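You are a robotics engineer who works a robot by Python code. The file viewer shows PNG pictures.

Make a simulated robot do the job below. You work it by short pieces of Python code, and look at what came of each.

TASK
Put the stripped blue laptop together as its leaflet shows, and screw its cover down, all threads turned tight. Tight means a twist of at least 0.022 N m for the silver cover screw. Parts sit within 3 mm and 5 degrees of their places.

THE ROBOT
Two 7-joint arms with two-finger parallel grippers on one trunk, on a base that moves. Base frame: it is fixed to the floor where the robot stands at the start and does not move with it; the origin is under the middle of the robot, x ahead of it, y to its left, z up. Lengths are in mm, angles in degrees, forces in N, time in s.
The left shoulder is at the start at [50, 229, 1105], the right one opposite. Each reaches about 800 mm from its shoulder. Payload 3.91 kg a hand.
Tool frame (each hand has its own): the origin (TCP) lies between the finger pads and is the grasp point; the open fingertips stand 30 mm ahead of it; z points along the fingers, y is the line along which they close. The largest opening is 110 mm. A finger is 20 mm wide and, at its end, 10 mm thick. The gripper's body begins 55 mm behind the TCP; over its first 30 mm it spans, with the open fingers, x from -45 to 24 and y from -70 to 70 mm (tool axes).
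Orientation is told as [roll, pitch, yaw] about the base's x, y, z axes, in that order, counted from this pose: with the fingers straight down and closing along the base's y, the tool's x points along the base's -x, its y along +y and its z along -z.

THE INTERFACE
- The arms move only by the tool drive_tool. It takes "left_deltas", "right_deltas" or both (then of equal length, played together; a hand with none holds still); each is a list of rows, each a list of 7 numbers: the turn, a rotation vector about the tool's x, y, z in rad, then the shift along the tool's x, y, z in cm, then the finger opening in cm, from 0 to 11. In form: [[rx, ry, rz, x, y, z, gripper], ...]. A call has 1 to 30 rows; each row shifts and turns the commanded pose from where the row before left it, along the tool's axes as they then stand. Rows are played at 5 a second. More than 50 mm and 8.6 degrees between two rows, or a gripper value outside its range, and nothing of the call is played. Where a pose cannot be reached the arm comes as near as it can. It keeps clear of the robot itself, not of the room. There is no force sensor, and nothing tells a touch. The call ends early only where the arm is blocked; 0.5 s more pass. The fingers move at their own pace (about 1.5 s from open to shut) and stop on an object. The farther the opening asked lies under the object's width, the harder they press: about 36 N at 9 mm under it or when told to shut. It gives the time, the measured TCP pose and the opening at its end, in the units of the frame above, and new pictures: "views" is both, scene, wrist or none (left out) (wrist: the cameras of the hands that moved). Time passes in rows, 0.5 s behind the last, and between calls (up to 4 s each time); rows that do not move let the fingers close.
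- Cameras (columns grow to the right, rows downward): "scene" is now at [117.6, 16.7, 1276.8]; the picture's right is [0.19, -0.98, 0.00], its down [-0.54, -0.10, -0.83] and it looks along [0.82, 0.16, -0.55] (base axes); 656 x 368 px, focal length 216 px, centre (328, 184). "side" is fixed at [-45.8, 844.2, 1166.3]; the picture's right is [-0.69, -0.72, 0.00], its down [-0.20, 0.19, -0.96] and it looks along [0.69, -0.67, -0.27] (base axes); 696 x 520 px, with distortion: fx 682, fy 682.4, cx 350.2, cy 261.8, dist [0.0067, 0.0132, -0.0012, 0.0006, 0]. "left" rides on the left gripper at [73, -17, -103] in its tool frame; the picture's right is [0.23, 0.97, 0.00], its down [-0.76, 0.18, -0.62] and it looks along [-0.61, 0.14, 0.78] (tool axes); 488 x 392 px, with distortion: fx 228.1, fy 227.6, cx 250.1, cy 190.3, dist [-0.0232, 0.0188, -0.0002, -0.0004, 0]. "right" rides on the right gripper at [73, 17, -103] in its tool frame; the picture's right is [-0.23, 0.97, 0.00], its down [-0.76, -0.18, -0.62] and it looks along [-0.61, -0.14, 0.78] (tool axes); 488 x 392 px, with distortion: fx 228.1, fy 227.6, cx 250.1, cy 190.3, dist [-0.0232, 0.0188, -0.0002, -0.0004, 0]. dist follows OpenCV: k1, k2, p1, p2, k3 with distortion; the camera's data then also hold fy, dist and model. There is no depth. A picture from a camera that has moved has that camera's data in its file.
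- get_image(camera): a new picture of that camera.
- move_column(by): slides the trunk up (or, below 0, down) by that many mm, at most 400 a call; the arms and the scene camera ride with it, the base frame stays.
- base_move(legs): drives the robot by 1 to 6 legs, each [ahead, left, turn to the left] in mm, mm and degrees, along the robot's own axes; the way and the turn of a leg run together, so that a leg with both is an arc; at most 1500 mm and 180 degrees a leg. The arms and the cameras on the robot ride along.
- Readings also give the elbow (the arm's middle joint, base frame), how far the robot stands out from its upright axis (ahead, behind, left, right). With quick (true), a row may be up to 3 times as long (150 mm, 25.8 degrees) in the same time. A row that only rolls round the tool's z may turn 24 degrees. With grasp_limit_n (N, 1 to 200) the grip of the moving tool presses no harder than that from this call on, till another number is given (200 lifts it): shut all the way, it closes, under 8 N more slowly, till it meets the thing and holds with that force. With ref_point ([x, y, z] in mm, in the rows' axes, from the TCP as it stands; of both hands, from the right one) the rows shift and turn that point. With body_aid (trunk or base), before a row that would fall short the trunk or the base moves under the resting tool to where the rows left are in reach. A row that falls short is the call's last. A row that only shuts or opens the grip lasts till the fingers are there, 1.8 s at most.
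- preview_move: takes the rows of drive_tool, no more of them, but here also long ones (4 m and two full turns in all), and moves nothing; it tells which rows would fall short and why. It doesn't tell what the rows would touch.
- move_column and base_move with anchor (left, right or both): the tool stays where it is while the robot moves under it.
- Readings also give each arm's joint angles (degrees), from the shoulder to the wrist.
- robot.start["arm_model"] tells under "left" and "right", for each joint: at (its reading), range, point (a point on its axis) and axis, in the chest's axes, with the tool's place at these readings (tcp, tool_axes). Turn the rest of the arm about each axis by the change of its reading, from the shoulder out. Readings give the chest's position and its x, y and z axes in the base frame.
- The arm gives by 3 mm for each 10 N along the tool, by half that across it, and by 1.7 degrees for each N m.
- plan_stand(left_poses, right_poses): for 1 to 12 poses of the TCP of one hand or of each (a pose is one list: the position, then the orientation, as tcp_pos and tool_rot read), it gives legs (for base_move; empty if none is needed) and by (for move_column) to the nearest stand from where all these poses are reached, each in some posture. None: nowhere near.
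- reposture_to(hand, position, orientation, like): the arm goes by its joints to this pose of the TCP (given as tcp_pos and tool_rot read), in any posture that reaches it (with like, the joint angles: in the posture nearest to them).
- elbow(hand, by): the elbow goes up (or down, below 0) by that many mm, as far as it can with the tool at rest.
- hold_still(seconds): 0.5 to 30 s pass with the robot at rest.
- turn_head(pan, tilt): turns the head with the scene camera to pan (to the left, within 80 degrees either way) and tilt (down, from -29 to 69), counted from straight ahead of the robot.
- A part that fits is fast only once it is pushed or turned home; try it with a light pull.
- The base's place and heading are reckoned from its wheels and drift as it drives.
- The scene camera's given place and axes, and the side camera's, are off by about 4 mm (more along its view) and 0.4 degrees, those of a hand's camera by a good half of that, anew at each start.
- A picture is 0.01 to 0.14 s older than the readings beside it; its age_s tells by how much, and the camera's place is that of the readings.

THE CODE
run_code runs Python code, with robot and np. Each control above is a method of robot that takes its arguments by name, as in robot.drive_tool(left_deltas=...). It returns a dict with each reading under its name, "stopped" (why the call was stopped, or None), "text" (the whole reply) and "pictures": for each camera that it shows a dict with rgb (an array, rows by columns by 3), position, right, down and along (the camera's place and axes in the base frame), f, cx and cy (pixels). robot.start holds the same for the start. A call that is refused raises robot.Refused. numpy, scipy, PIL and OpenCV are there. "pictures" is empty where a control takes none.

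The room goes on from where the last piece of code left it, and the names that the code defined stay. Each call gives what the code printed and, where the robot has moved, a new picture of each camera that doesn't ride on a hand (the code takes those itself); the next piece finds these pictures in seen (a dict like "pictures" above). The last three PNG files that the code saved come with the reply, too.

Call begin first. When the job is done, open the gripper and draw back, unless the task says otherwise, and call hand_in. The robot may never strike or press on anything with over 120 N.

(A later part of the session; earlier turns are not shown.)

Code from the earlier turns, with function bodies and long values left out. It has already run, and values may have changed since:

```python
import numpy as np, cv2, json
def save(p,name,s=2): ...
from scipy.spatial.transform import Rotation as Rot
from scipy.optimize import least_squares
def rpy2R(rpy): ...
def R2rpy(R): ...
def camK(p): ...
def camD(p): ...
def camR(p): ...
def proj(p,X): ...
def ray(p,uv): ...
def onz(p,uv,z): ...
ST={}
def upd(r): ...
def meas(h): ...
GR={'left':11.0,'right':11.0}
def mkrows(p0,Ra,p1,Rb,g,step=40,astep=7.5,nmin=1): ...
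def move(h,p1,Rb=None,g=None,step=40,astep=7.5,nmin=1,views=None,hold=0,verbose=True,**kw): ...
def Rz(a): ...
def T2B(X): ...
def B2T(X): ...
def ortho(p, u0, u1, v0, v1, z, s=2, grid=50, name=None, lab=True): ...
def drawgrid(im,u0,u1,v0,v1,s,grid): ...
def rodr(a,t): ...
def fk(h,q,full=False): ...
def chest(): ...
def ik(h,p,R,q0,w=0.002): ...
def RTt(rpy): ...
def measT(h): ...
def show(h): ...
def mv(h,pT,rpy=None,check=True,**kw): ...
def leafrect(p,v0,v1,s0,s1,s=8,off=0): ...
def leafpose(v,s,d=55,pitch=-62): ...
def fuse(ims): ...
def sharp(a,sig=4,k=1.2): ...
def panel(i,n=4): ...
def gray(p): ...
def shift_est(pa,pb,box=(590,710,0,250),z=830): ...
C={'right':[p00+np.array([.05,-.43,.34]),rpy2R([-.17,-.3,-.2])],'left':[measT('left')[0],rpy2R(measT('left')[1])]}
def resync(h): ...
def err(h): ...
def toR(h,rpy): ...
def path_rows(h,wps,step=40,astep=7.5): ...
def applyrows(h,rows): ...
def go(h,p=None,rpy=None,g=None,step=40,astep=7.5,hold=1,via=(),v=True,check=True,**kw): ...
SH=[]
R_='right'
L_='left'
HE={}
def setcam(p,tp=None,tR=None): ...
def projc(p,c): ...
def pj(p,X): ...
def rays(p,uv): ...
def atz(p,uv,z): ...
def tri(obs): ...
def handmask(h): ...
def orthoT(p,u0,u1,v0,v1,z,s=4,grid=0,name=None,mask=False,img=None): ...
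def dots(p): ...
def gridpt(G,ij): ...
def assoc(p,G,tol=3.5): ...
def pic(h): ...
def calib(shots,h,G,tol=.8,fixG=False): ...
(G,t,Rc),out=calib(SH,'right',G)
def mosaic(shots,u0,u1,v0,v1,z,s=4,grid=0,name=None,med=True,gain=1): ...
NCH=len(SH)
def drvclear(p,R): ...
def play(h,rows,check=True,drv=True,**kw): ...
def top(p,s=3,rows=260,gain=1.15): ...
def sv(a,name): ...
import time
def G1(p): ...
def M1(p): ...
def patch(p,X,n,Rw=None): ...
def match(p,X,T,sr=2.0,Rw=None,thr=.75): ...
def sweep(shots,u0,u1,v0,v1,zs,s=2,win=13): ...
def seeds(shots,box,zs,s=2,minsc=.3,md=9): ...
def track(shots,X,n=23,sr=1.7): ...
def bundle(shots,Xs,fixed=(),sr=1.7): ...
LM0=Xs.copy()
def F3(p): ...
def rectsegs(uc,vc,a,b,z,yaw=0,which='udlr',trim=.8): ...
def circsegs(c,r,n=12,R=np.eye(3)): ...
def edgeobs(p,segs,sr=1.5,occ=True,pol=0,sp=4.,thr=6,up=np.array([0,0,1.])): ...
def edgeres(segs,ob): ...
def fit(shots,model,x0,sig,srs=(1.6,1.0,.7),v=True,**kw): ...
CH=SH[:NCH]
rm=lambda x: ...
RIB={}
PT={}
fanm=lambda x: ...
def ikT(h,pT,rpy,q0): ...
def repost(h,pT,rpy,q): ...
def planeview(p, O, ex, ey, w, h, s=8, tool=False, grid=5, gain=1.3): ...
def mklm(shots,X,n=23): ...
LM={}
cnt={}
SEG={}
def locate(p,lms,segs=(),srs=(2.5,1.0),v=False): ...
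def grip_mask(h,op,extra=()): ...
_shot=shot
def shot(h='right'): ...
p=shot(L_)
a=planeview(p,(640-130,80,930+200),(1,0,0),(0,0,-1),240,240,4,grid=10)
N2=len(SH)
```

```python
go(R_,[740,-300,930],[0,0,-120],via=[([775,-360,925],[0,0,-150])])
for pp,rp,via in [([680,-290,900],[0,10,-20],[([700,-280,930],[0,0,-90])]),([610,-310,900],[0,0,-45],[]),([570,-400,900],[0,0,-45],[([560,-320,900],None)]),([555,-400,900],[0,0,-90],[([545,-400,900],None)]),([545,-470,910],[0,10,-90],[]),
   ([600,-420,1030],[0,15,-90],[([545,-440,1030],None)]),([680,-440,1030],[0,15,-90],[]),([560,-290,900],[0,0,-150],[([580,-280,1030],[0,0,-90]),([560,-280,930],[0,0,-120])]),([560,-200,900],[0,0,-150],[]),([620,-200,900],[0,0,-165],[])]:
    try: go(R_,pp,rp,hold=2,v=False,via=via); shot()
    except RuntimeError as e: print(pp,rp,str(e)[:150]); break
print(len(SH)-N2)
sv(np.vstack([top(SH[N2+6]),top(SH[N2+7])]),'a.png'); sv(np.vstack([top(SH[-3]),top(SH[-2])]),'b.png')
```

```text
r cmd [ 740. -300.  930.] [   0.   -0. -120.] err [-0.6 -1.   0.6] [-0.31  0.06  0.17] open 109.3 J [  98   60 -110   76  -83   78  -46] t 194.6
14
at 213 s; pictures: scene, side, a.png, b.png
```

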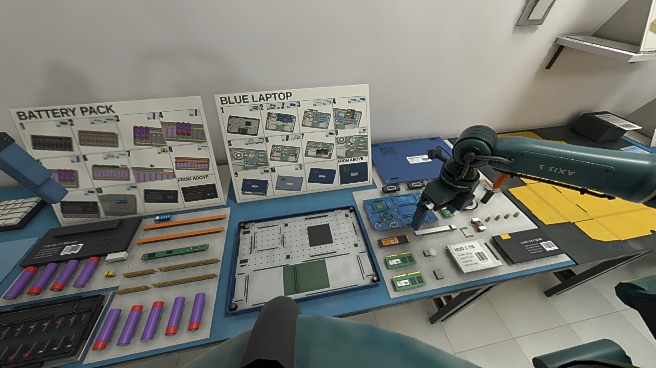

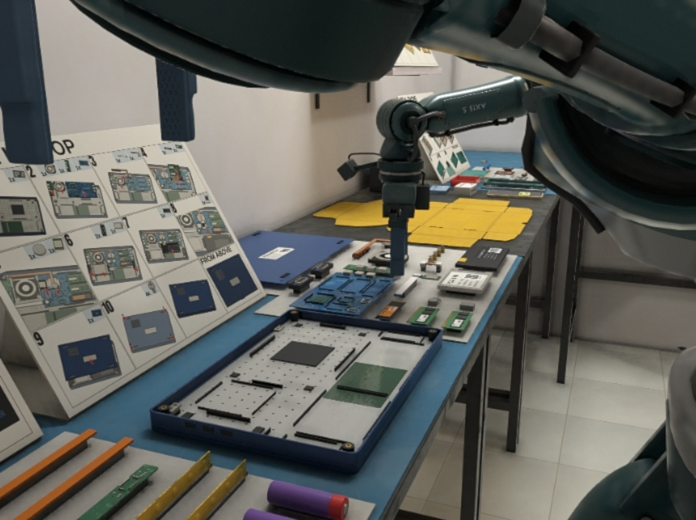

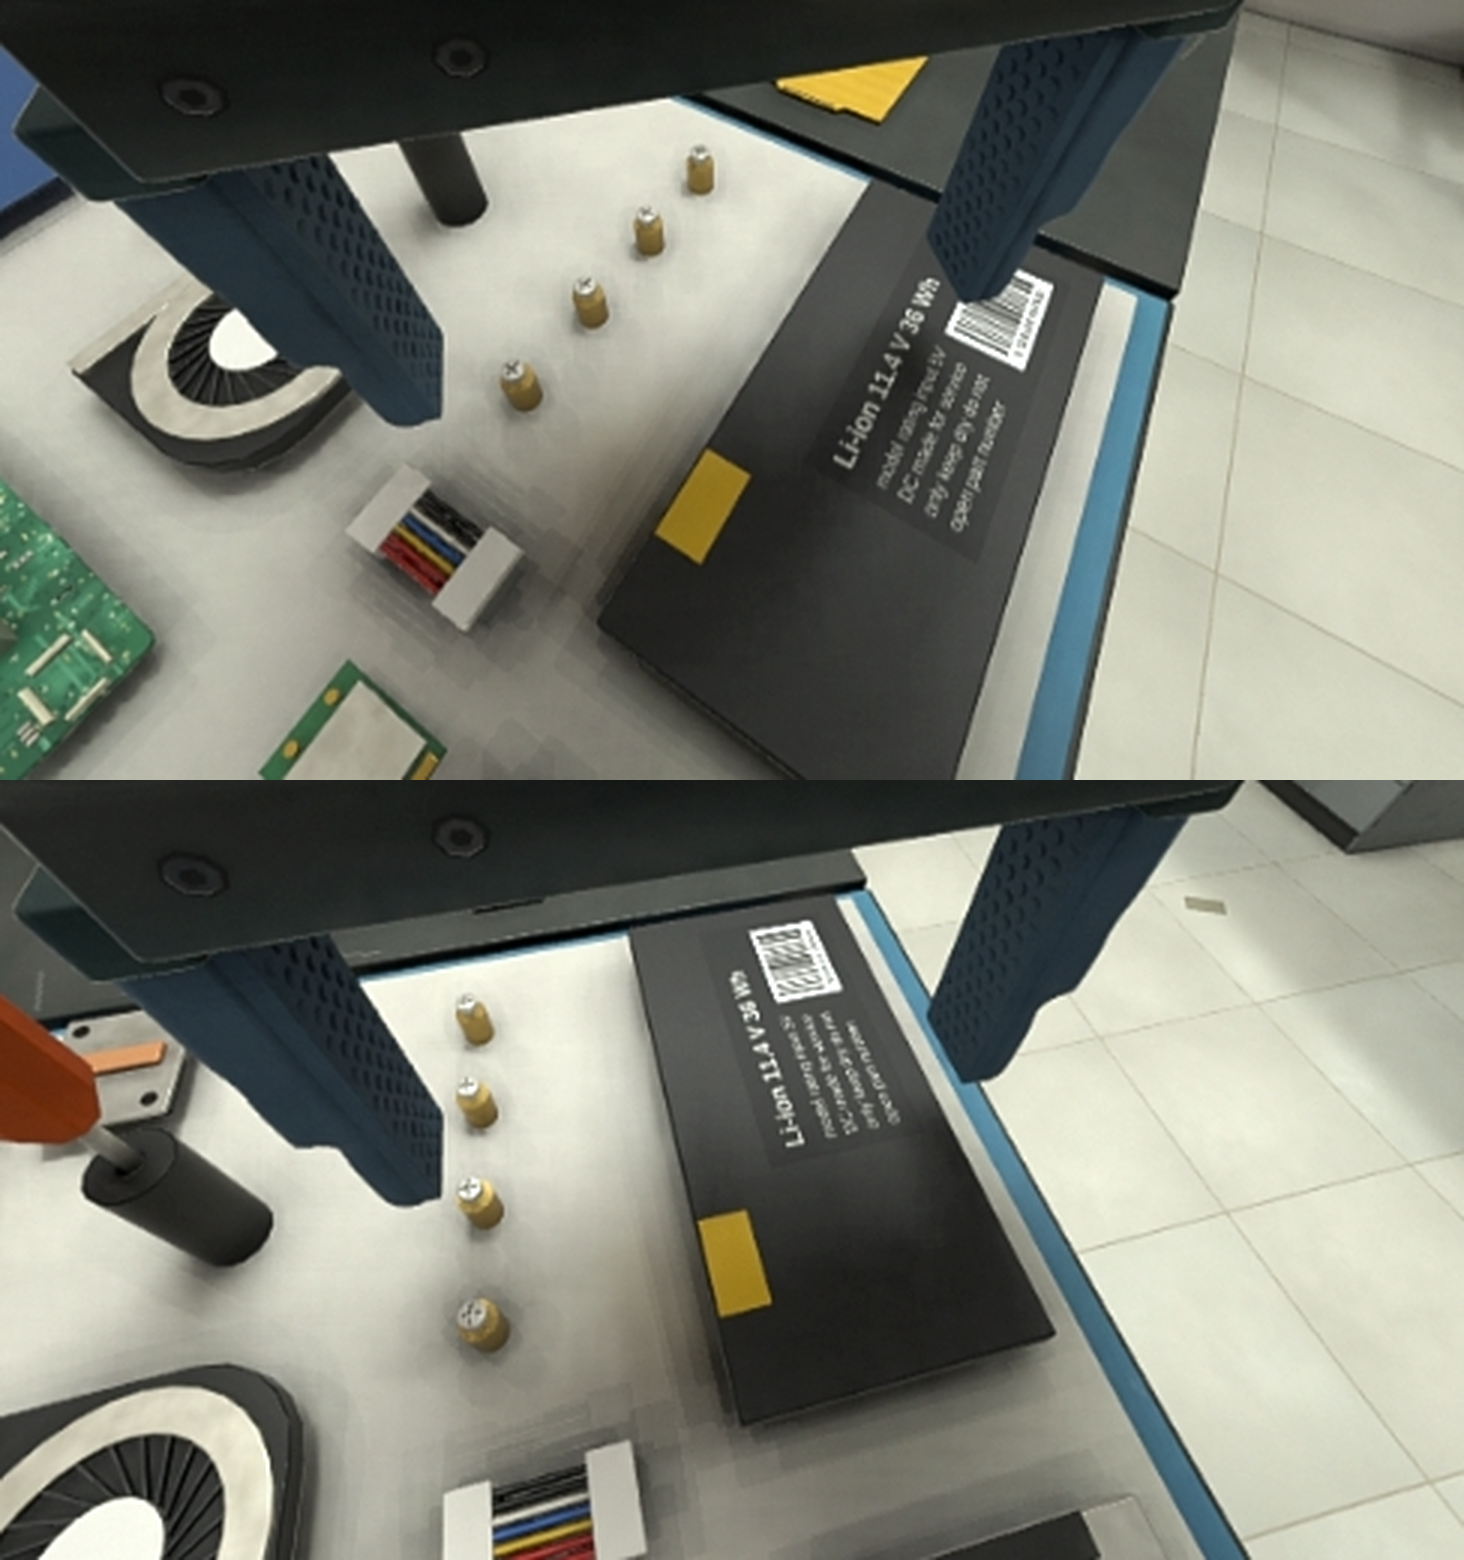

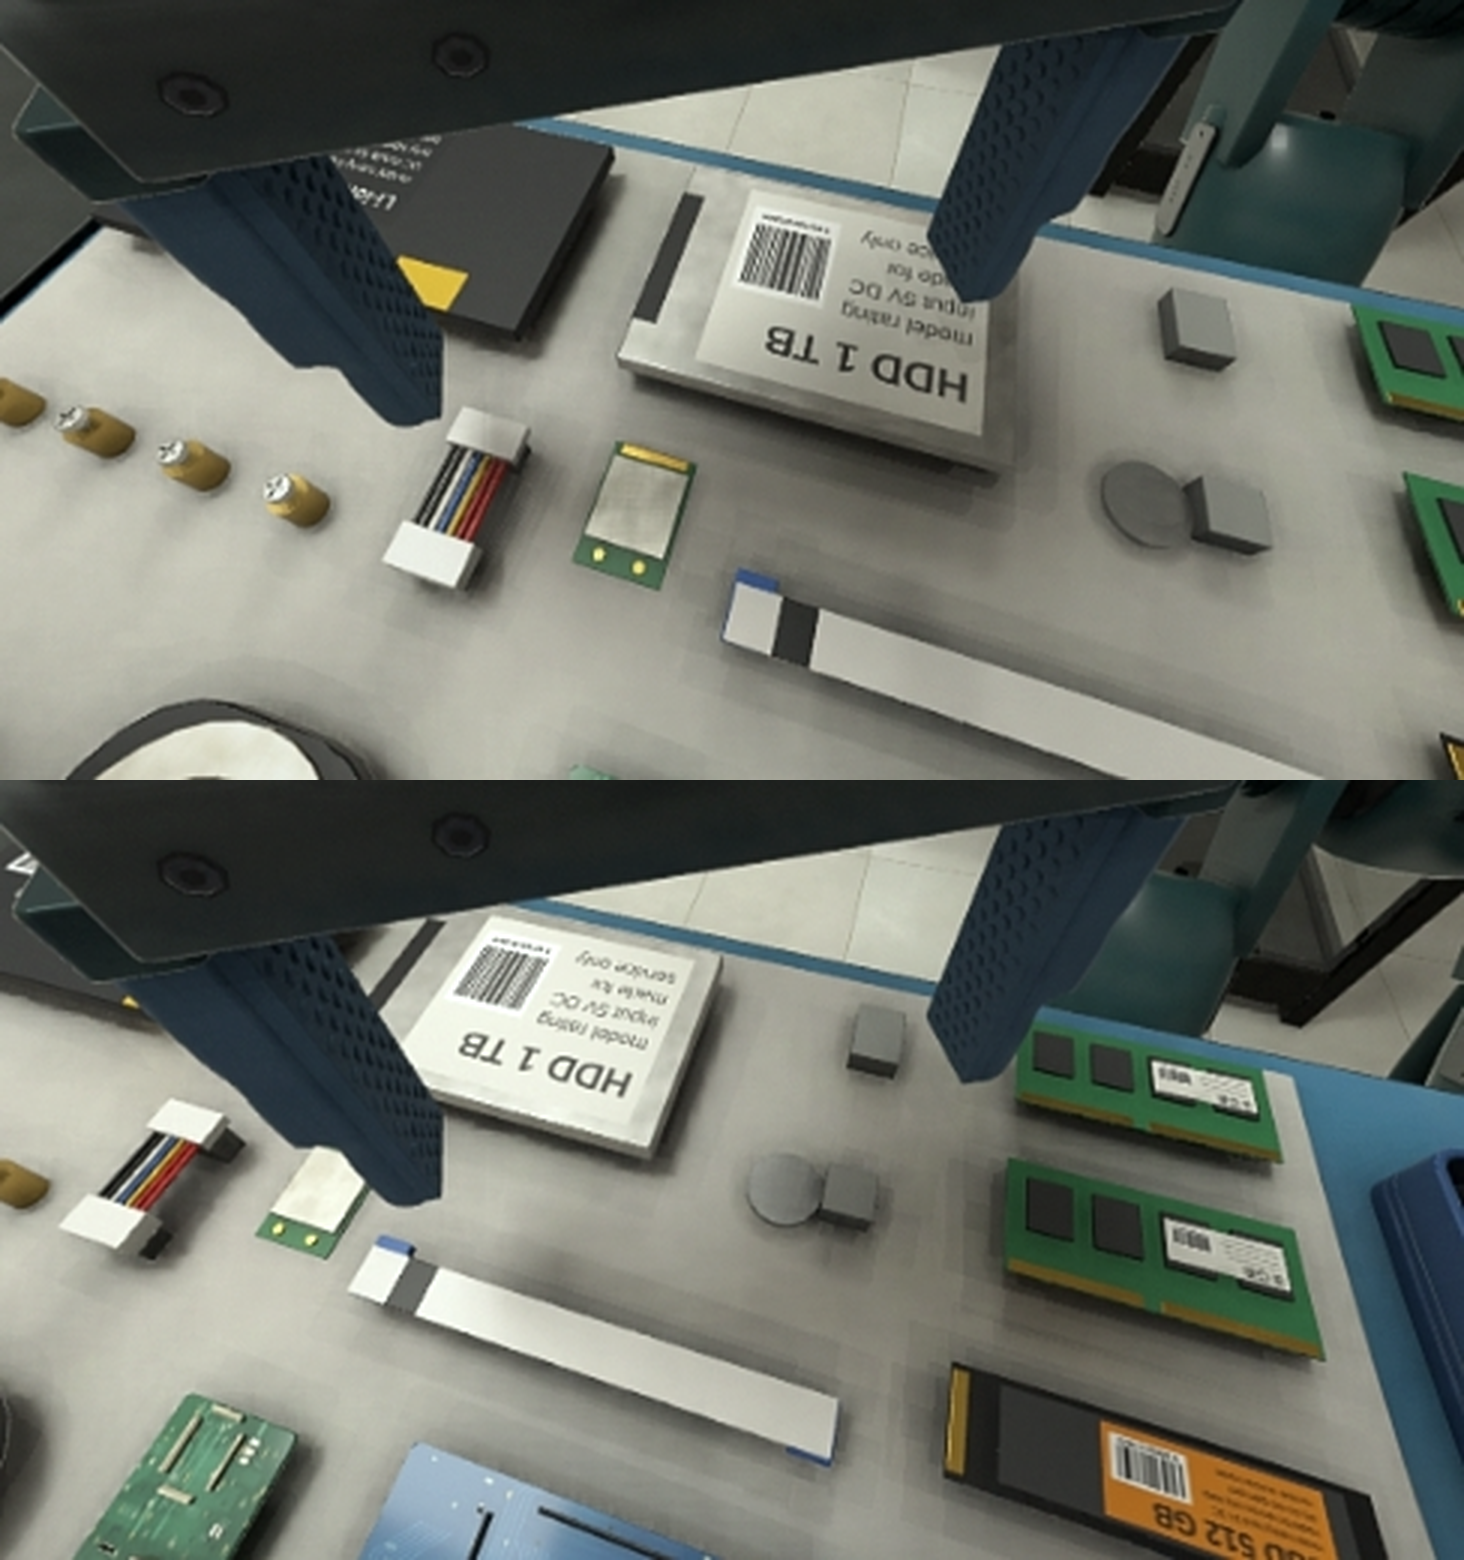

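```python
MS=SH[NCH:NCH+14]+SH[N2:N2+14]
def rseeds(shots,box,z,md=4,n=60,q=.02):
    c=np.array([(box[0]+box[1])/2,(box[2]+box[3])/2,z]); s=3
    ss=sorted(shots,key=lambda p:np.linalg.norm(p['pos']-c)**2/(p['pos'][2]-z))[:10]
    a=mosaic(ss,*box,z,s); pts=cv2.goodFeaturesToTrack(np.log(gray(a)+30),n,q,md*s,blockSize=9)
    return [] if pts is None else [np.array([box[1]-(y+.5)/s,box[3]-(x+.5)/s,z]) for x,y in pts.reshape(-1,2)]
REG=dict(mb=((634,739,-224,-58),834,70),mbp=((665,725,-243,-224),839.2,12),io=((636,740,-295,-262),833.6,20),iop=((660,718,-282,-262),839,12),fan=((645,715,-382,-314),840.5,15),
  hd=((488,560,-316,-213),839.2,30),ba=((488,564,-490,-340),838,40),sp=((754,778,-270,-128),840.5,20),ssd=((584,609,-136,-53),834.5,15),r1=((530,563,-125,-53),834,15),r2=((482,515,-125,-53),834,15),
  hp=((693,735,-482,-438),834,10),hp2=((738,756,-470,-350),838,8),wifi=((574,608,-310,-280),825.6,10),cab=((580,622,-350,-323),838.5,10),rib=((596,614,-272,-153),836,10),scr=((608,622,-470,-365),838,8),cov=((783,820,-465,-145),833.6,12))
t0=time.time()
Xs=[X for b,z,n in REG.values() for X in rseeds(MS,b,z,n=n)]+[X for X in LM0 if X[1]>-20]
BS=MS+[SH[0],SH[3],SH[5],SH[10]]; fx=list(range(len(BS)-4,len(BS)))
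Xs=bundle(BS,Xs,fx,2.7); Xs=bundle(BS,Xs,fx,1.2); print(time.time()-t0)
LM0=Xs.copy()
print(np.array([p['tp']-p['cp'] for p in MS]).T); print(np.mean([p['tp']-p['tcp'] for p in MS],0))
a=mosaic(MS,470,800,-490,-20,836,3,0)
for X in Xs:
    if X[1]<-20:
        c=(int((-20-X[1])*3),int((800-X[0])*3)); cv2.circle(a,c,2,(255,0,0),-1); cv2.putText(a,'%.1f'%(X[2]-800),c,0,.33,(255,0,255),1,cv2.LINE_AA)
sv(a,'a.png')
```

```text
pts 347 good 334 med err 0.1 per shot [138, 100, 62, 102, 119, 111, 113, 79, 53, 75, 85, 94, 110, 82, 60, 79, 37, 32, 67, 79, 39, 43, 34, 56, 53, 50, 74, 73, 120, 90, 84, 70]
pts 334 good 333 med err 0.1 per shot [148, 104, 60, 96, 123, 117, 116, 79, 52, 79, 92, 90, 114, 82, 57, 74, 38, 35, 73, 83, 41, 42, 35, 64, 57, 52, 78, 83, 127, 95, 85, 71]
23.525269746780396
[[-1.01 -0.47  1.04 -0.48 -1.18  0.64  1.2  -0.39 -0.78 -1.51  0.54  0.31  1.01  0.93 -0.19 -0.54 -1.37 -1.64 -2.01 -0.83 -1.65 -0.81 -2.91 -2.06
  -1.96 -0.78 -1.2  -1.95]
 [-1.65 -0.75 -0.4  -0.47  0.06 -1.41 -0.24  1.06  0.16  1.3   0.34  0.39 -0.42  1.44 -0.82 -1.4  -0.34 -1.55 -0.47 -1.09  0.09  0.32 -1.05  1.18
   1.25  0.01  0.62 -0.13]
 [ 1.33  0.31 -0.33  0.3   2.46 -0.44  0.34  1.44 -1.5  -0.16 -1.14 -0.75  0.25 -1.08 -0.27  1.    0.98  2.03  0.61 -0.55  1.1   1.05  0.18 -0.41
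   0.35 -0.06  1.54  0.57]]
[0.12 0.28 0.16]
at 213 s; pictures: a.png
```

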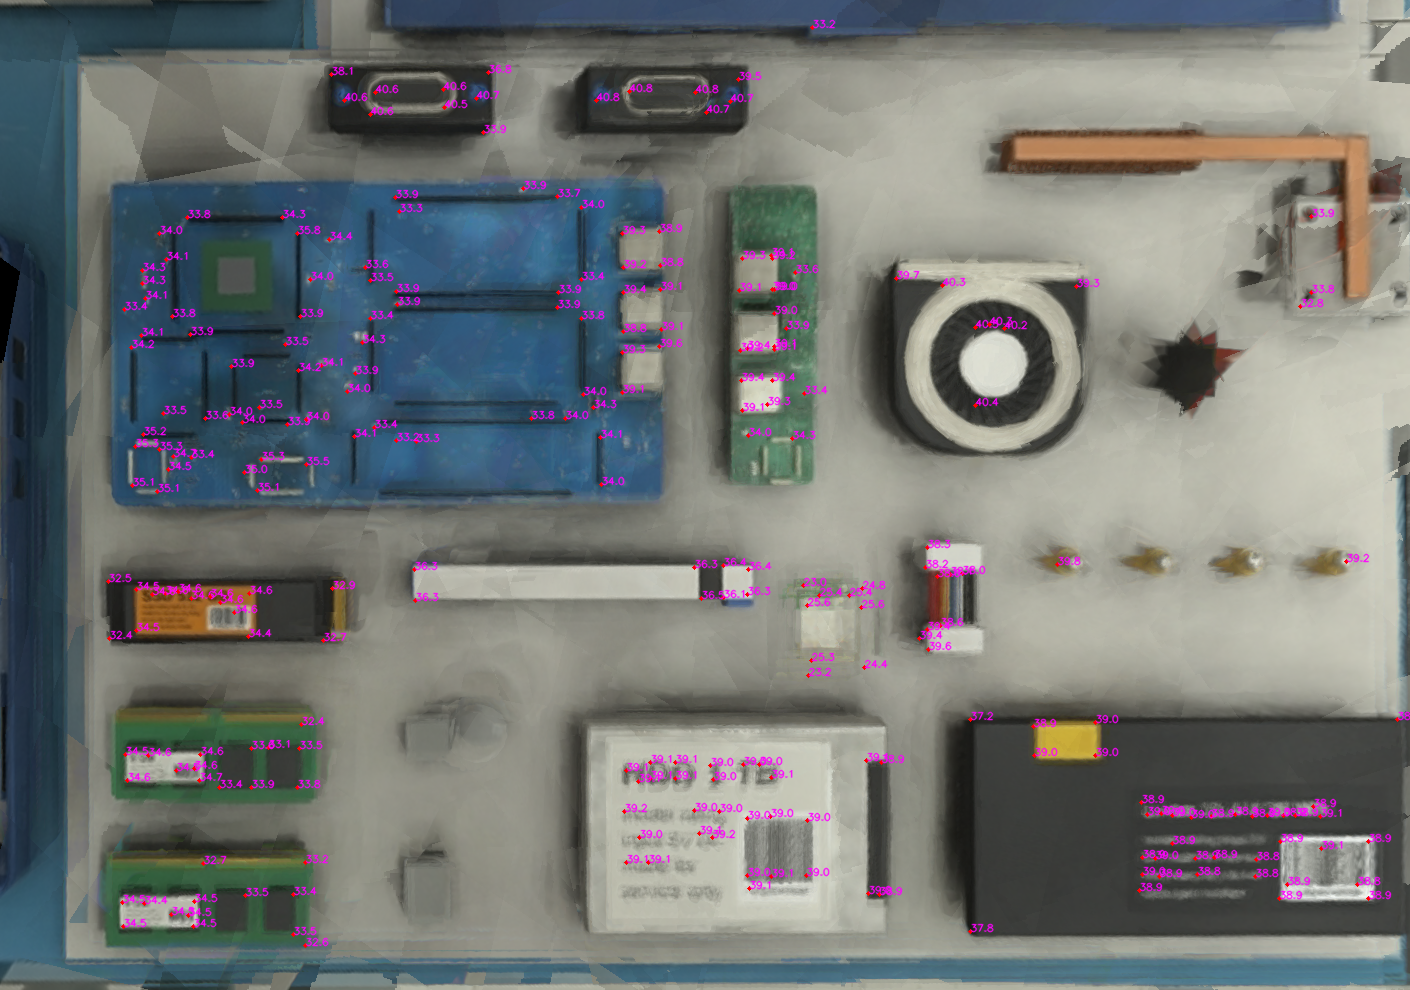

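```python
DRV=np.array([677.5,-416.5]); C[R_][0]=C[R_][0]+np.array([-1.3,0,.3])
sg=[3,3,2,2,.15,2]
PT['mb']=fit(MS,rm,(686.4,-148.8,54,92,833.45,0),sg,v='mb')
PT['io']=fit(MS,rm,(688.5,-278.2,50,14,833.45,0),sg,v='io')
PT['hd']=fit(MS,rm,(524.5,-265,35,50,838.9,0),sg,v='hd')
PT['ba']=fit(MS,rm,(525,-415.5,36,72,838.7,0),sg,v='ba')
PT['sp1']=fit(MS,rm,(766.5,-156.8,10,27,839.8,0),[3,3,2,2,1,2],v='sp1')
PT['sp2']=fit(MS,rm,(766.5,-241,10,27,839.8,0),[3,3,2,2,1,2],v='sp2')
PT['r1']=fit(MS,rm,(546.8,-89.3,15,34,832.9,0),sg,v='r1')
PT['r2']=fit(MS,rm,(498.8,-88.6,15,34,832.9,0),sg,v='r2')
PT['ssd']=fit(MS,rm,(596.3,-94.5,11,40,832.7,0),sg,v='ssd')
PT['fanr']=fit(MS,fanm,(678.4,-348.7,840.4,29,840.4,11,20.8),[3,3,2,2,2,2,2],v='fan',occ=False)
def fanbody(x):
    uc,vc,a,b,z,yaw=x; S=[]
    for (u0,v0,u1,v1,n) in[(a,-b+2,a,b-2,(1,0)),(-a,-8,-a,8,(-1,0)),(-8,b,a-8,b,(0,1)),(-8,-b,a-8,-b,(0,-1))]:
        R=Rz(yaw); S.append((R@[u0,v0,0]+[uc,vc,z],R@[u1,v1,0]+[uc,vc,z],R@[n[0],n[1],0]))
    return S
PT['fan']=fit(MS,fanbody,(680.4,-348,32,32,839.9,0),[3,3,2,2,.5,2],v='fanbody',srs=(2.2,1.2,.8))
def overlay(p,segs,s=4,box=None,col=(255,0,0),img=None,gain=1.2):
    a=np.clip((p['rgb'] if img is None else img).astype(np.float32)*gain,0,255).astype(np.uint8)
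    a=cv2.resize(a,None,fx=s,fy=s,interpolation=cv2.INTER_CUBIC); UV=[]
    for sgm in segs:
        uv=(pj(p,np.linspace(sgm[0],sgm[1],6))+.5)*s-.5; UV.append(uv); cc=sgm[3].get('col',col) if len(sgm)>3 else col
        cv2.polylines(a,[np.round(uv*16).astype(np.int32)],False,cc,1,cv2.LINE_AA,4)
    if box is None and UV:
        UV=np.vstack(UV); lo=np.maximum(UV.min(0)-15*s,0).astype(int); hi=np.minimum(UV.max(0)+15*s,[a.shape[1],a.shape[0]]).astype(int)
        a=a[lo[1]:hi[1],lo[0]:hi[0]]
    elif box is not None: a=a[box[2]*s:box[3]*s,box[0]*s:box[1]*s]
    return np.ascontiguousarray(a[::-1,::-1])
def tile(ims,W=1500):
    rows=[];cur=[];w=0
    for im in ims:
        if im.size==0: continue
        if cur and w+im.shape[1]>W: rows.append(cur);cur=[];w=0
        cur.append(im);w+=im.shape[1]+4
    rows.append(cur); Wm=max(sum(i.shape[1]+4 for i in r) for r in rows)
    out=np.zeros((sum(max(i.shape[0] for i in r)+4 for r in rows),Wm,3),np.uint8); y=0
    for r in rows:
        x=0
        for i in r: out[y:y+i.shape[0],x:x+i.shape[1]]=i; x+=i.shape[1]+4
        y+=max(i.shape[0] for i in r)+4
    return out
sv(tile([overlay(p,fanbody(PT['fan']),4) for p in [SH[N2],SH[N2+1],SH[N2+2],SH[N2+4],SH[N2+5],SH[N2+10]]]),'a.png')
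```

```text
mb [ 686.5  -148.8    54.03   92.02  833.29    0.05] sd [0.01 0.01 0.02 0.02 0.03 0.01] n 892 med 0.09
io [ 688.58 -278.82   50.     14.09  833.24    0.03] sd [0.03 0.02 0.03 0.02 0.05 0.03] n 429 med 0.1
hd [ 524.6  -265.08   34.35   49.62  839.22    0.2 ] sd [0.02 0.03 0.02 0.03 0.05 0.03] n 501 med 0.13
ba [ 524.67 -414.87   35.87   71.93  838.37    0.06] sd [0.02 0.02 0.02 0.03 0.06 0.02] n 614 med 0.08
sp1 [ 766.39 -156.8     9.95   26.83  839.33    0.11] sd [1.67 0.04 1.66 0.05 0.14 0.11] n 101 med 0.03
sp2 [ 766.57 -240.7     9.91   26.99  839.2    -0.07] sd [0.03 0.06 0.06 0.09 0.12 0.09] n 144 med 0.04
r1 [546.85 -90.4   14.97  34.14 832.82  -0.04] sd [0.03 0.04 0.03 0.04 0.06 0.07] n 191 med 0.07
r2 [498.46 -87.77  15.15  35.19 832.97  -0.02] sd [1.67 0.04 1.67 0.05 0.08 0.08] n 125 med 0.06
ssd [596.42 -94.58  10.97  39.77 832.76   0.06] sd [0.02 0.04 0.02 0.04 0.06 0.05] n 228 med 0.04
fan [ 678.58 -348.83  840.35   28.88  840.35   11.02   20.8 ] sd [0.01 0.01 0.02 0.01 0.03 0.02 0.01] n 1070 med 0.07
fanbody [ 681.01 -348.62   31.13   31.72  839.21    0.02] sd [0.03 0.03 0.04 0.04 0.08 0.08] n 282 med 0.14
at 213 s; pictures: a.png
```

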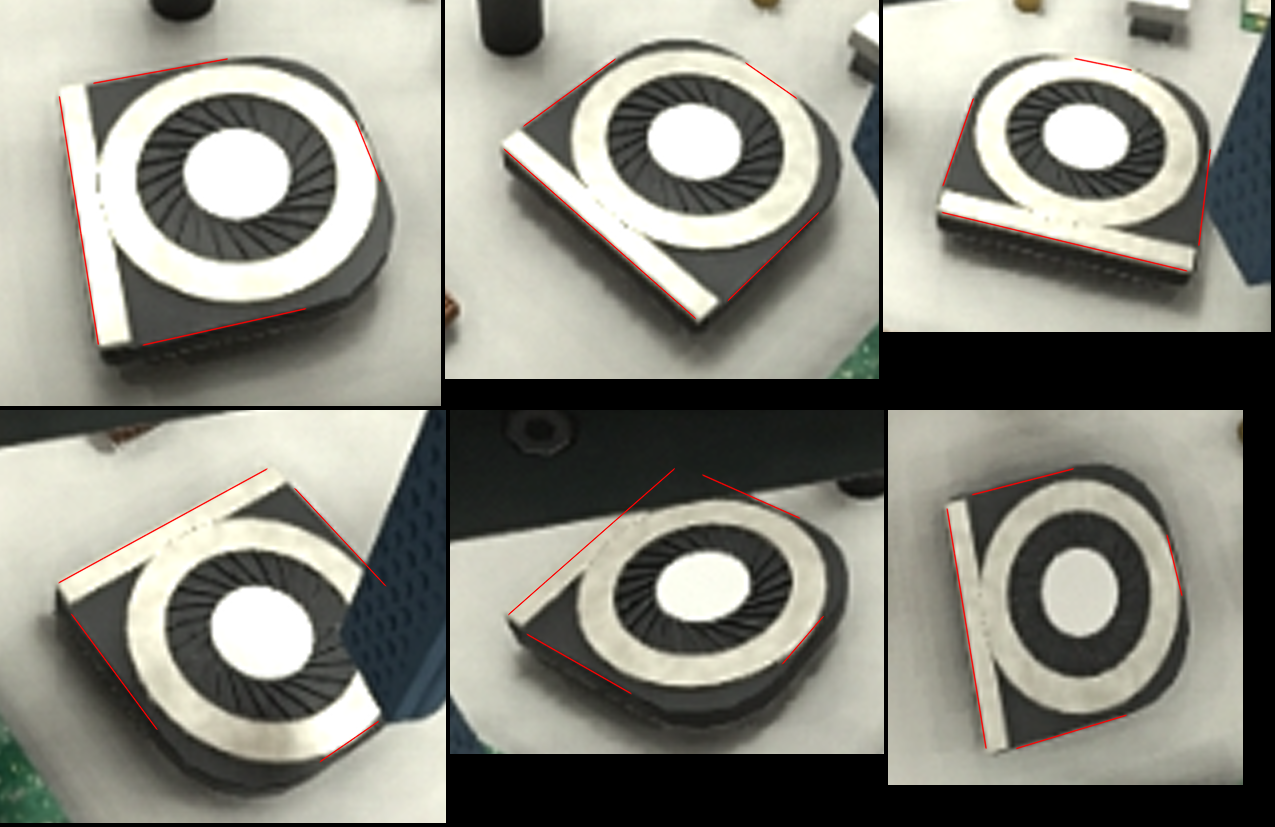

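```python
def fanbody2(x): return [s+({'pol':(1 if i else 0)},) for i,s in enumerate(fanbody(x))]
print(fit(MS,fanbody2,(680.5,-348.8,32,32,839.7,0),[3,3,2,2,.5,2],v='fanbody',srs=(1.2,.8)))
CH=SH[:NCH]
BOSS={}
for nm,(u,v) in dict(fl=(707,279),fr=(707,-11),nl=(517,279),nr=(517,-11)).items():
    x=fit(CH,lambda x:[s+({'pol':-1,'occ':False},) for s in circsegs(x[:3],x[3],12)],(u,v,845,2.8),[3,3,3,.5],v=nm,srs=(3,2,1.2,.8)); BOSS[nm]=x
Xc=rseeds(CH,(505,720,-20,290),831,n=120)+rseeds(CH,(705,720,10,40),834,n=6)+rseeds(CH,(705,720,248,275),834,n=6)
Xc=bundle(CH,Xc,list(range(len(CH))),2.0)
D0=np.array([l[0] for l in LM['dots']]); Xc=[X for X in Xc if np.linalg.norm(D0-X,axis=1).min()>3]
LM['ch']=[l for l in (mklm(CH,X,21) for X in Xc) if l]; print(len(LM['ch']))
ims=[mosaic(CH,x[0]-14,x[0]+14,x[1]-14,x[1]+14,x[2],10,5,gain=1.6) for x in BOSS.values()]
a=mosaic(CH,490,730,-30,300,845,4,10,gain=1.5)
for l in LM['ch']: cv2.circle(a,(int((300-l[0][1])*4),int((730-l[0][0])*4)),2,(255,0,0),-1)
sv(tile(ims+[a],1400),'a.png')
```

```text
fanbody [ 680.32 -348.64   31.8    31.71  839.36    0.06] sd [0.03 0.03 0.03 0.04 0.07 0.08] n 276 med 0.14
[ 680.32 -348.64   31.8    31.71  839.36    0.06]
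fl [710.08 281.32 842.35   2.68] sd [0.12 0.08 0.17 0.04] n 45 med 0.09
fr [710.   -14.12 842.45   2.81] sd [0.07 0.1  0.12 0.03] n 97 med 0.13
nl [514.4  281.28 842.33   2.76] sd [0.07 0.06 0.1  0.03] n 108 med 0.15
nr [514.28 -14.39 841.98   2.84] sd [0.08 0.09 0.12 0.04] n 90 med 0.17
pts 123 good 123 med err 0.07 per shot [75, 103, 66, 35, 93, 21, 77, 68, 79, 82, 89, 45, 83, 58, 97, 75, 51, 66, 66, 67, 67, 53, 94, 83, 99, 61]
68
at 213 s; pictures: a.png
```

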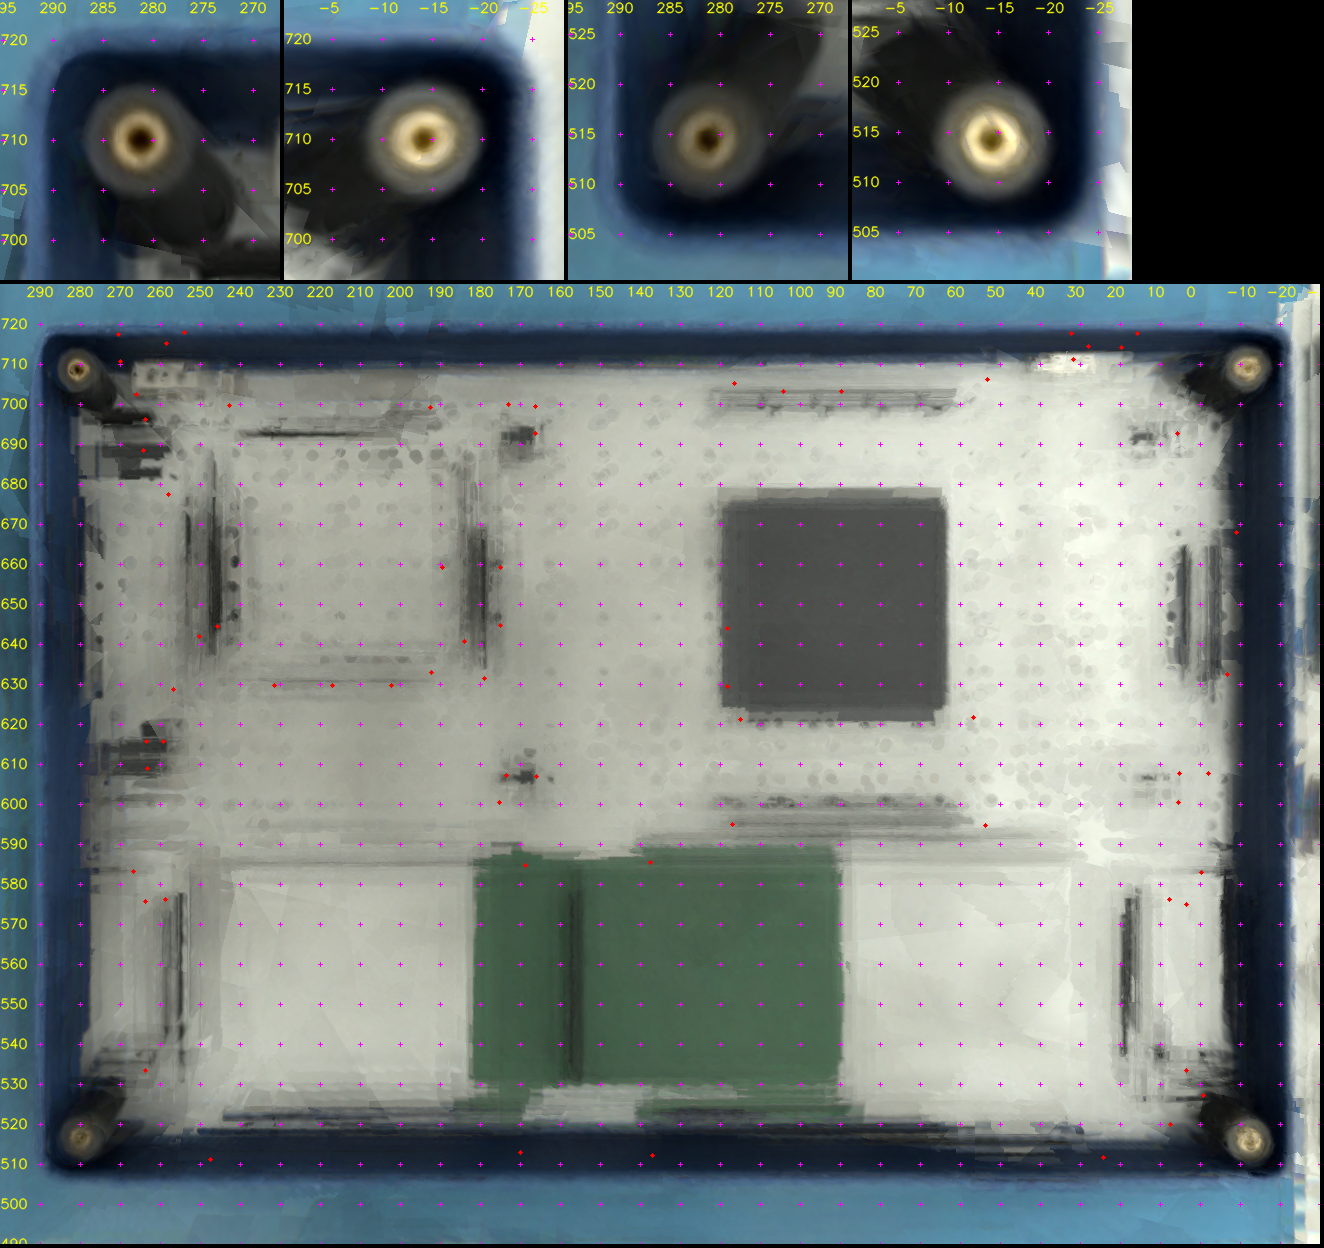

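```python
ZF=831.85
PARTS={}
def tsegs(segs,t,R): return [(R@s[0]+t,R@s[1]+t,R@s[2])+tuple(s[3:]) for s in segs]
def opt(segs,**o): return [tuple(s[:3])+(dict(o),) for s in segs]
def defpart(nm,c,yaw,half,top,segs,box=None,extra=(),zb=ZF):
    R=Rz(yaw); t=np.array([c[0],c[1],zb]); lms=[]
    for X in list(LM0)+list(extra):
        q=R.T@(X-t)
        if abs(q[0])<half[0]-3 and abs(q[1])<half[1]-3 and q[2]>0:
            l=mklm(MS,X,21)
            if l: lms.append((q,l[1],R.T))
    PARTS[nm]=dict(t=t,R=R,half=half,top=top,lms=lms,segs=tsegs(segs,-R.T@t,R.T),held=None); print(nm,len(lms),len(segs))
defpart('fan',(680.45,-348.75),.04,(32,32),8.6,opt(fanm(PT['fanr']),occ=False)+fanbody((680.32,-348.64,31.8,31.71,839.36,.06))+[(np.array([706.3,-348.7+a,840.3]),np.array([706.3,-348.7+b,840.3]),np.array([1.,0,0]),{'occ':False,'pol':1}) for a,b in[(-30,-14),(14,30)]][:0])
for nm,tp in dict(mb=7.5,io=7.5,hd=7.3,ba=7.2,r1=2.8,r2=2.8,ssd=2.8,sp1=8.8,sp2=8.8).items():
    x=PT[nm].copy()
    if nm=='r2': x[1]=-88.6;x[3]=34.1;x[2]=15
    defpart(nm,x[:2],x[5],x[2:4],tp,rectsegs(*x))
XS=[X for X in LM0 if X[1]<-30 and all((np.abs(q['R'].T@(X-q['t']))[:2]>np.array(q['half'])+2).any() for q in PARTS.values())]
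LM['mat']=[l for l in (mklm(MS,X,21) for X in XS) if l]
def plms(q,t=None,R=None):
    if t is None: t,R=q['t'],q['R']
    return [(R@l[0]+t,l[1],R@l[2]) for l in q['lms']]
def covered(X,skip=None):
    for nm,q in PARTS.items():
        if q['held'] or nm==skip: continue
        r=q['R'].T@(X-q['t'])
        if abs(r[0])<q['half'][0]+3 and abs(r[1])<q['half'][1]+3 and r[2]<.3: return True
    return False
SEG['ch']=SEG['pad']+[s for k,x in RIB.items() if '_' in k and k not in('ba_l','hd_r','io_l','sl_l','sr_r','io_u') for s in opt(rectsegs(*x,which='ud' if k[-1] in 'ud' else 'lr'),pol=1,occ=True)]+[s for x in BOSS.values() for s in opt(circsegs(x[:3],x[3],8),pol=-1,occ=False)]
def world(skip=()):
    lms=[l for k in LM for l in LM[k] if not covered(l[0])]; segs=[s for k in SEG if k!='pad' for s in SEG[k] if not covered((s[0]+s[1])/2)]
    for nm,q in PARTS.items():
        if q['held'] or nm in skip: continue
        lms+=[l for l in plms(q) if not covered(l[0],nm)]; segs+=[s for s in tsegs(q['segs'],q['t'],q['R']) if not covered((s[0]+s[1])/2,nm)]
    return lms,segs
def hullmask(p,m):
    m=m.copy()
    for q in PARTS.values():
        if q['held']==p['h']:
            t,Rc=HE[p['h']]
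            for lo,hi in q.get('boxes',[((-q['half'][0],-q['half'][1],0),(q['half'][0],q['half'][1],q['top']))]):
                P=np.array([[a,b,c] for a in(lo[0]-1.5,hi[0]+1.5) for b in(lo[1]-1.5,hi[1]+1.5) for c in(lo[2],hi[2])])@q['gR'].T+q['gt']; cc=(P-t)@Rc.T; cc[:,2]=np.maximum(cc[:,2],5)
                cv2.fillConvexPoly(m,cv2.convexHull(np.round(np.c_[cc[:,0]/cc[:,2]*228+249.6,cc[:,1]/cc[:,2]*227.6+189.8]).astype(np.int32)),0)
    return m
def look(h='right',skip=(),v=True,srs=(2.7,1.0)):
    p=shot(h); m0=p['mask']; p['mask']=hullmask(p,m0); p['prior']=.4*p['cp']+.6*p['tcp']
    lms,segs=world(skip); segs=[s for s in segs if np.linalg.norm((s[0]+s[1])[:2]/2-p['tp'][:2])<230]
    locate(p,lms,segs,srs=srs,v=v); p['mask']=m0; p.pop('m1',None); return p
def toolcam(p):
    q=dict(p); q['pos'],q['Rc']=HE[p['h']]; return q
def pfit(nm,shots,t0,R0_,sig,srs=(2.5,1.2,.7),v=True):
    q=PARTS[nm]; x=np.zeros(6); sig=np.array(sig,float)
    pose=lambda x:(t0+R0_@x[:3],R0_@Rot.from_rotvec(np.radians(x[3:])).as_matrix())
    for sr in srs:
        t,R=pose(x); L=plms(q,t,R); sg=tsegs(q['segs'],t,R); mo=[]; ob=[]
        for p in shots:
            ms=[(q['lms'][i][0],match(p,l[0],l[1],max(sr,1.),l[2])) for i,l in enumerate(L)]; ms=[(X,m[0]) for X,m in ms if m is not None]
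            if ms: mo.append((p,np.array([m[0] for m in ms]),np.array([m[1] for m in ms])))
            ob+=edgeobs(p,sg,min(sr,2),sp=3,thr=8)
        def f(x):
            t,R=pose(x); r=[x/sig]+[(pj(p,X@R.T+t)-uv).ravel()/.2 for p,X,uv in mo]
            if ob: r.append(edgeres(tsegs(q['segs'],t,R),ob)/.2)
            return np.concatenate(r)
        s=least_squares(f,x,loss='soft_l1',x_scale=sig); x=s.x
    r=f(x); sd=np.sqrt(np.diag(np.linalg.inv(s.jac.T@s.jac+np.diag(1e-3/sig**2))))
    if v: print('  pfit',nm,'d',x.round(2),'sd',sd.round(2),'n',sum(len(m[1]) for m in mo),len(ob),'med %.2f'%(np.median(np.abs(r[6:])) if len(r)>6 else 9))
    return pose(x)
def eul(R): return Rot.from_matrix(R).as_euler('xyz',degrees=True)
def servo(h,pT,R=None,tol=.25,n=4,skip=(),v=True,tolz=.4):
    # bring the true TCP to pT; small corrections ride on a short lift so as to pass the dead band
    pT=np.array(pT,float)
    for k in range(n+1):
        p=look(h,skip,v=False); e=pT-p['tp']
        if v: print('  servo e',e.round(2),'n',p['n'],'sd',p['sd'].round(2))
        if (np.abs(e[:2]).max()<tol and abs(e[2])<tolz) or k==n: return p
        tg=C[h][0]+e*(1 if k==0 else .8)
        go(h,tg,R,via=[(tg+[0,0,2.5],R)] if np.linalg.norm(e)<1.6 else [],v=False)
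TIP=30.2
go(R_,[680.5,-346,905],[0,0,-90],g=80,via=[([660,-250,930],[0,0,-110])])
p=servo(R_,[680.45,-346,880])
sv(top(p),'a.png')
```

```text
fan 5 60
mb 72 4
io 15 4
hd 28 4
ba 33 4
r1 14 4
r2 10 4
ssd 11 4
sp1 6 4
sp2 5 4
r cmd [ 680.5 -346.   905. ] [  0.   0. -90.] err [-1.3  0.7  0.3] [ 0.    0.   -0.23] open 79.3 J [ 78  73 -88  84 -92  81 -79] t 215.3
  servo e [  1.54   0.02 -25.83] n (56, 123) sd [0.05 0.06 0.07]
  servo e [-1.16  0.01  1.15] n (43, 116) sd [0.04 0.05 0.08]
  servo e [-0.12  0.09 -0.24] n (42, 116) sd [0.04 0.05 0.08]
at 217 s; pictures: scene, side, a.png
```

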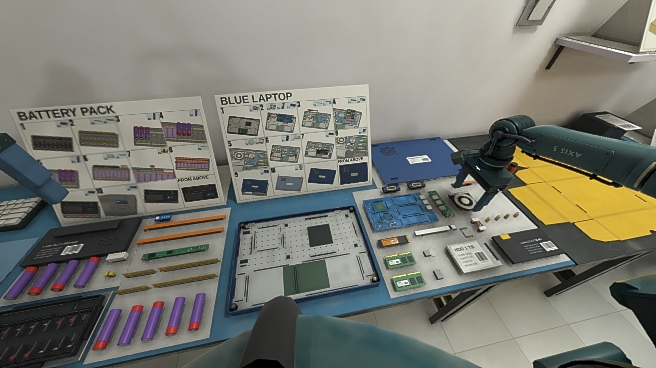

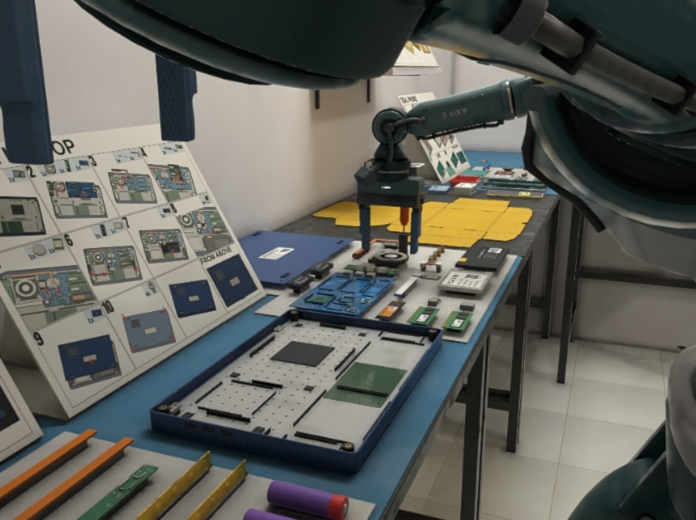

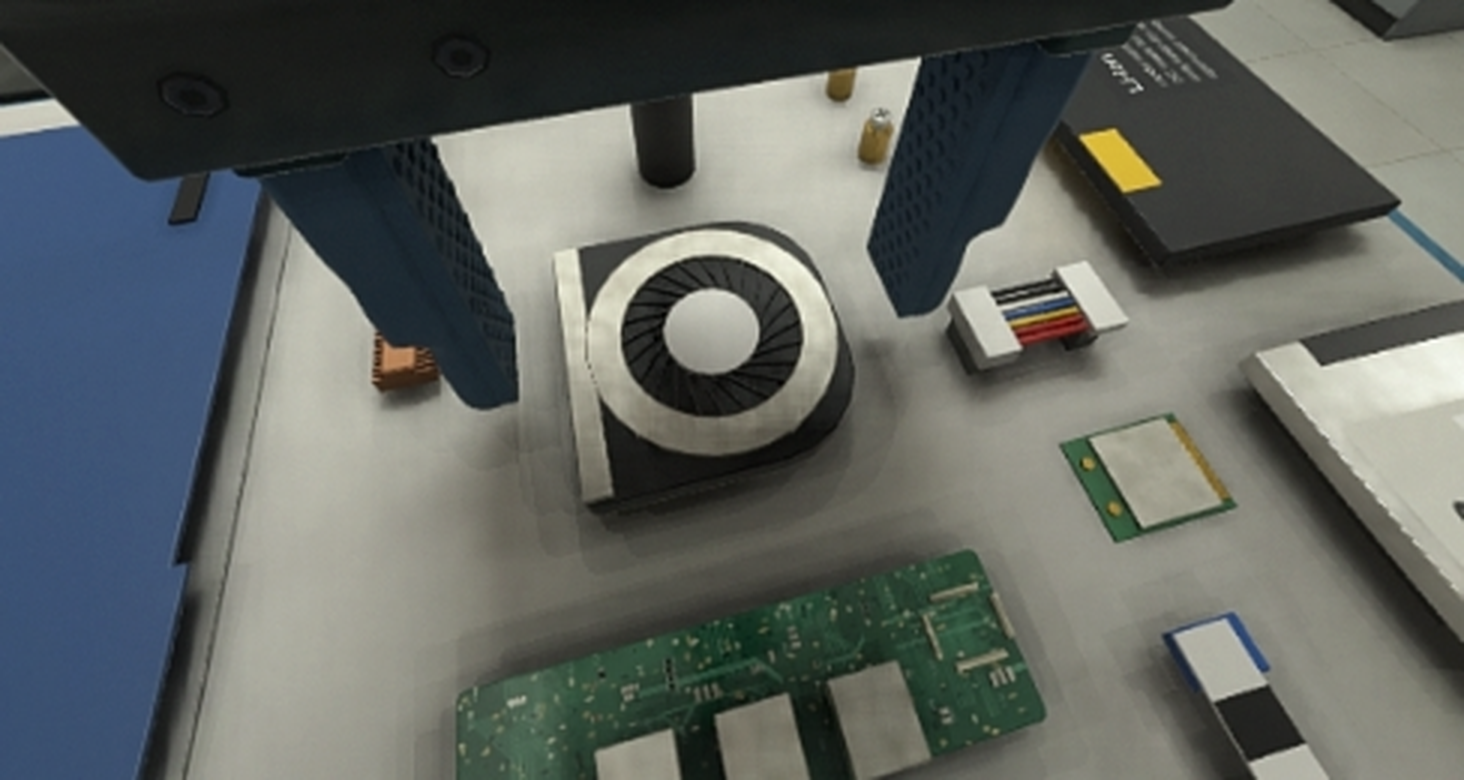

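```python
def grip(h,F,g=0,hold=8):
    GR[h]=g/10; r=play(h,[[0,0,0,0,0,0,GR[h]]]*hold,check=False,drv=False,grasp_limit_n=F); print('  grip: opening',ST[h+'_opening']); return r
def inhand(nm,p,sig=(1,1,.7,1,1,1),v=True):
    q=PARTS[nm]; ps=p if isinstance(p,list) else [p]
    q['gt'],q['gR']=pfit(nm,[toolcam(x) for x in ps],q['gt'],q['gR'],sig,v=v)
    p=ps[-1]; q['t']=p['tp']+p['tR']@q['gt']; q['R']=p['tR']@q['gR']
    if v: print('  in hand',q['gt'].round(2),'world',q['t'].round(2),eul(q['R']).round(2))
def take(nm,h,p):
    q=PARTS[nm]; q['held']=h; q['gt']=p['tR'].T@(q['t']-p['tp']); q['gR']=p['tR'].T@q['R']; print('  expected',q['gt'].round(2))
def ov(nm,p,s=3,extra=(),**kw):
    q=PARTS[nm]; return overlay(p,tsegs(q['segs'],q['t'],q['R'])+list(extra),s,**kw)
p=servo(R_,[680.45,-346,865.1],tolz=.3)
take('fan',R_,p); grip(R_,12)
p1=look(); inhand('fan',p1); a1=ov('fan',p1)
go(R_,C[R_][0]+[0,0,25],step=8); p2=look(); inhand('fan',p2)
sv(tile([a1,ov('fan',p2),top(p2,2)]),'a.png')
```

```text
servo e [ -0.12   0.09 -15.14] n (42, 116) sd [0.04 0.05 0.08]
  servo e [-0.62 -0.21  0.51] n (36, 111) sd [0.03 0.04 0.07]
  servo e [-0.02 -0.22 -0.93] n (37, 111) sd [0.03 0.05 0.07]
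  servo e [-0.02 -0.31 -0.23] n (37, 113) sd [0.03 0.04 0.07]
  servo e [-0.95  0.95  0.81] n (36, 108) sd [0.04 0.04 0.07]
  expected [-1.8  -0.98 32.44]
  grip: opening 63.2
  loc [ 680.52 -346.72  864.22] -cmd [ 0.06 -0.24 -0.2 ] sd [0.05 0.05 0.14] n (29, 37) med 0.48
  pfit fan d [ 0.63 -0.19  0.22  0.52  0.33 -0.4 ] sd [0.05 0.13 0.2  0.2  0.24 0.18] n 4 107 med 0.31
  in hand [-1.99 -0.35 32.21] world [ 680.19 -348.67  832.01] [ 0.59  0.36 -0.36]
r cmd [ 680.5 -346.5  889.4] [  0.   0. -90.] err [-1.8  1.2 -0.4] [-0.1   0.   -0.23] open 63.2 J [ 78  72 -91  83 -92  78 -79] t 223.8
  loc [ 679.99 -346.18  889.13] -cmd [-0.47  0.3  -0.29] sd [0.05 0.06 0.09] n (45, 46) med 0.48
  pfit fan d [ 0.01  0.01  0.   -0.02 -0.08  0.19] sd [0.05 0.14 0.21 0.22 0.24 0.22] n 5 106 med 0.33
  in hand [-1.98 -0.34 32.21] world [ 679.67 -348.16  856.93] [ 0.49  0.29 -0.17]
at 224 s; pictures: scene, side, a.png
```

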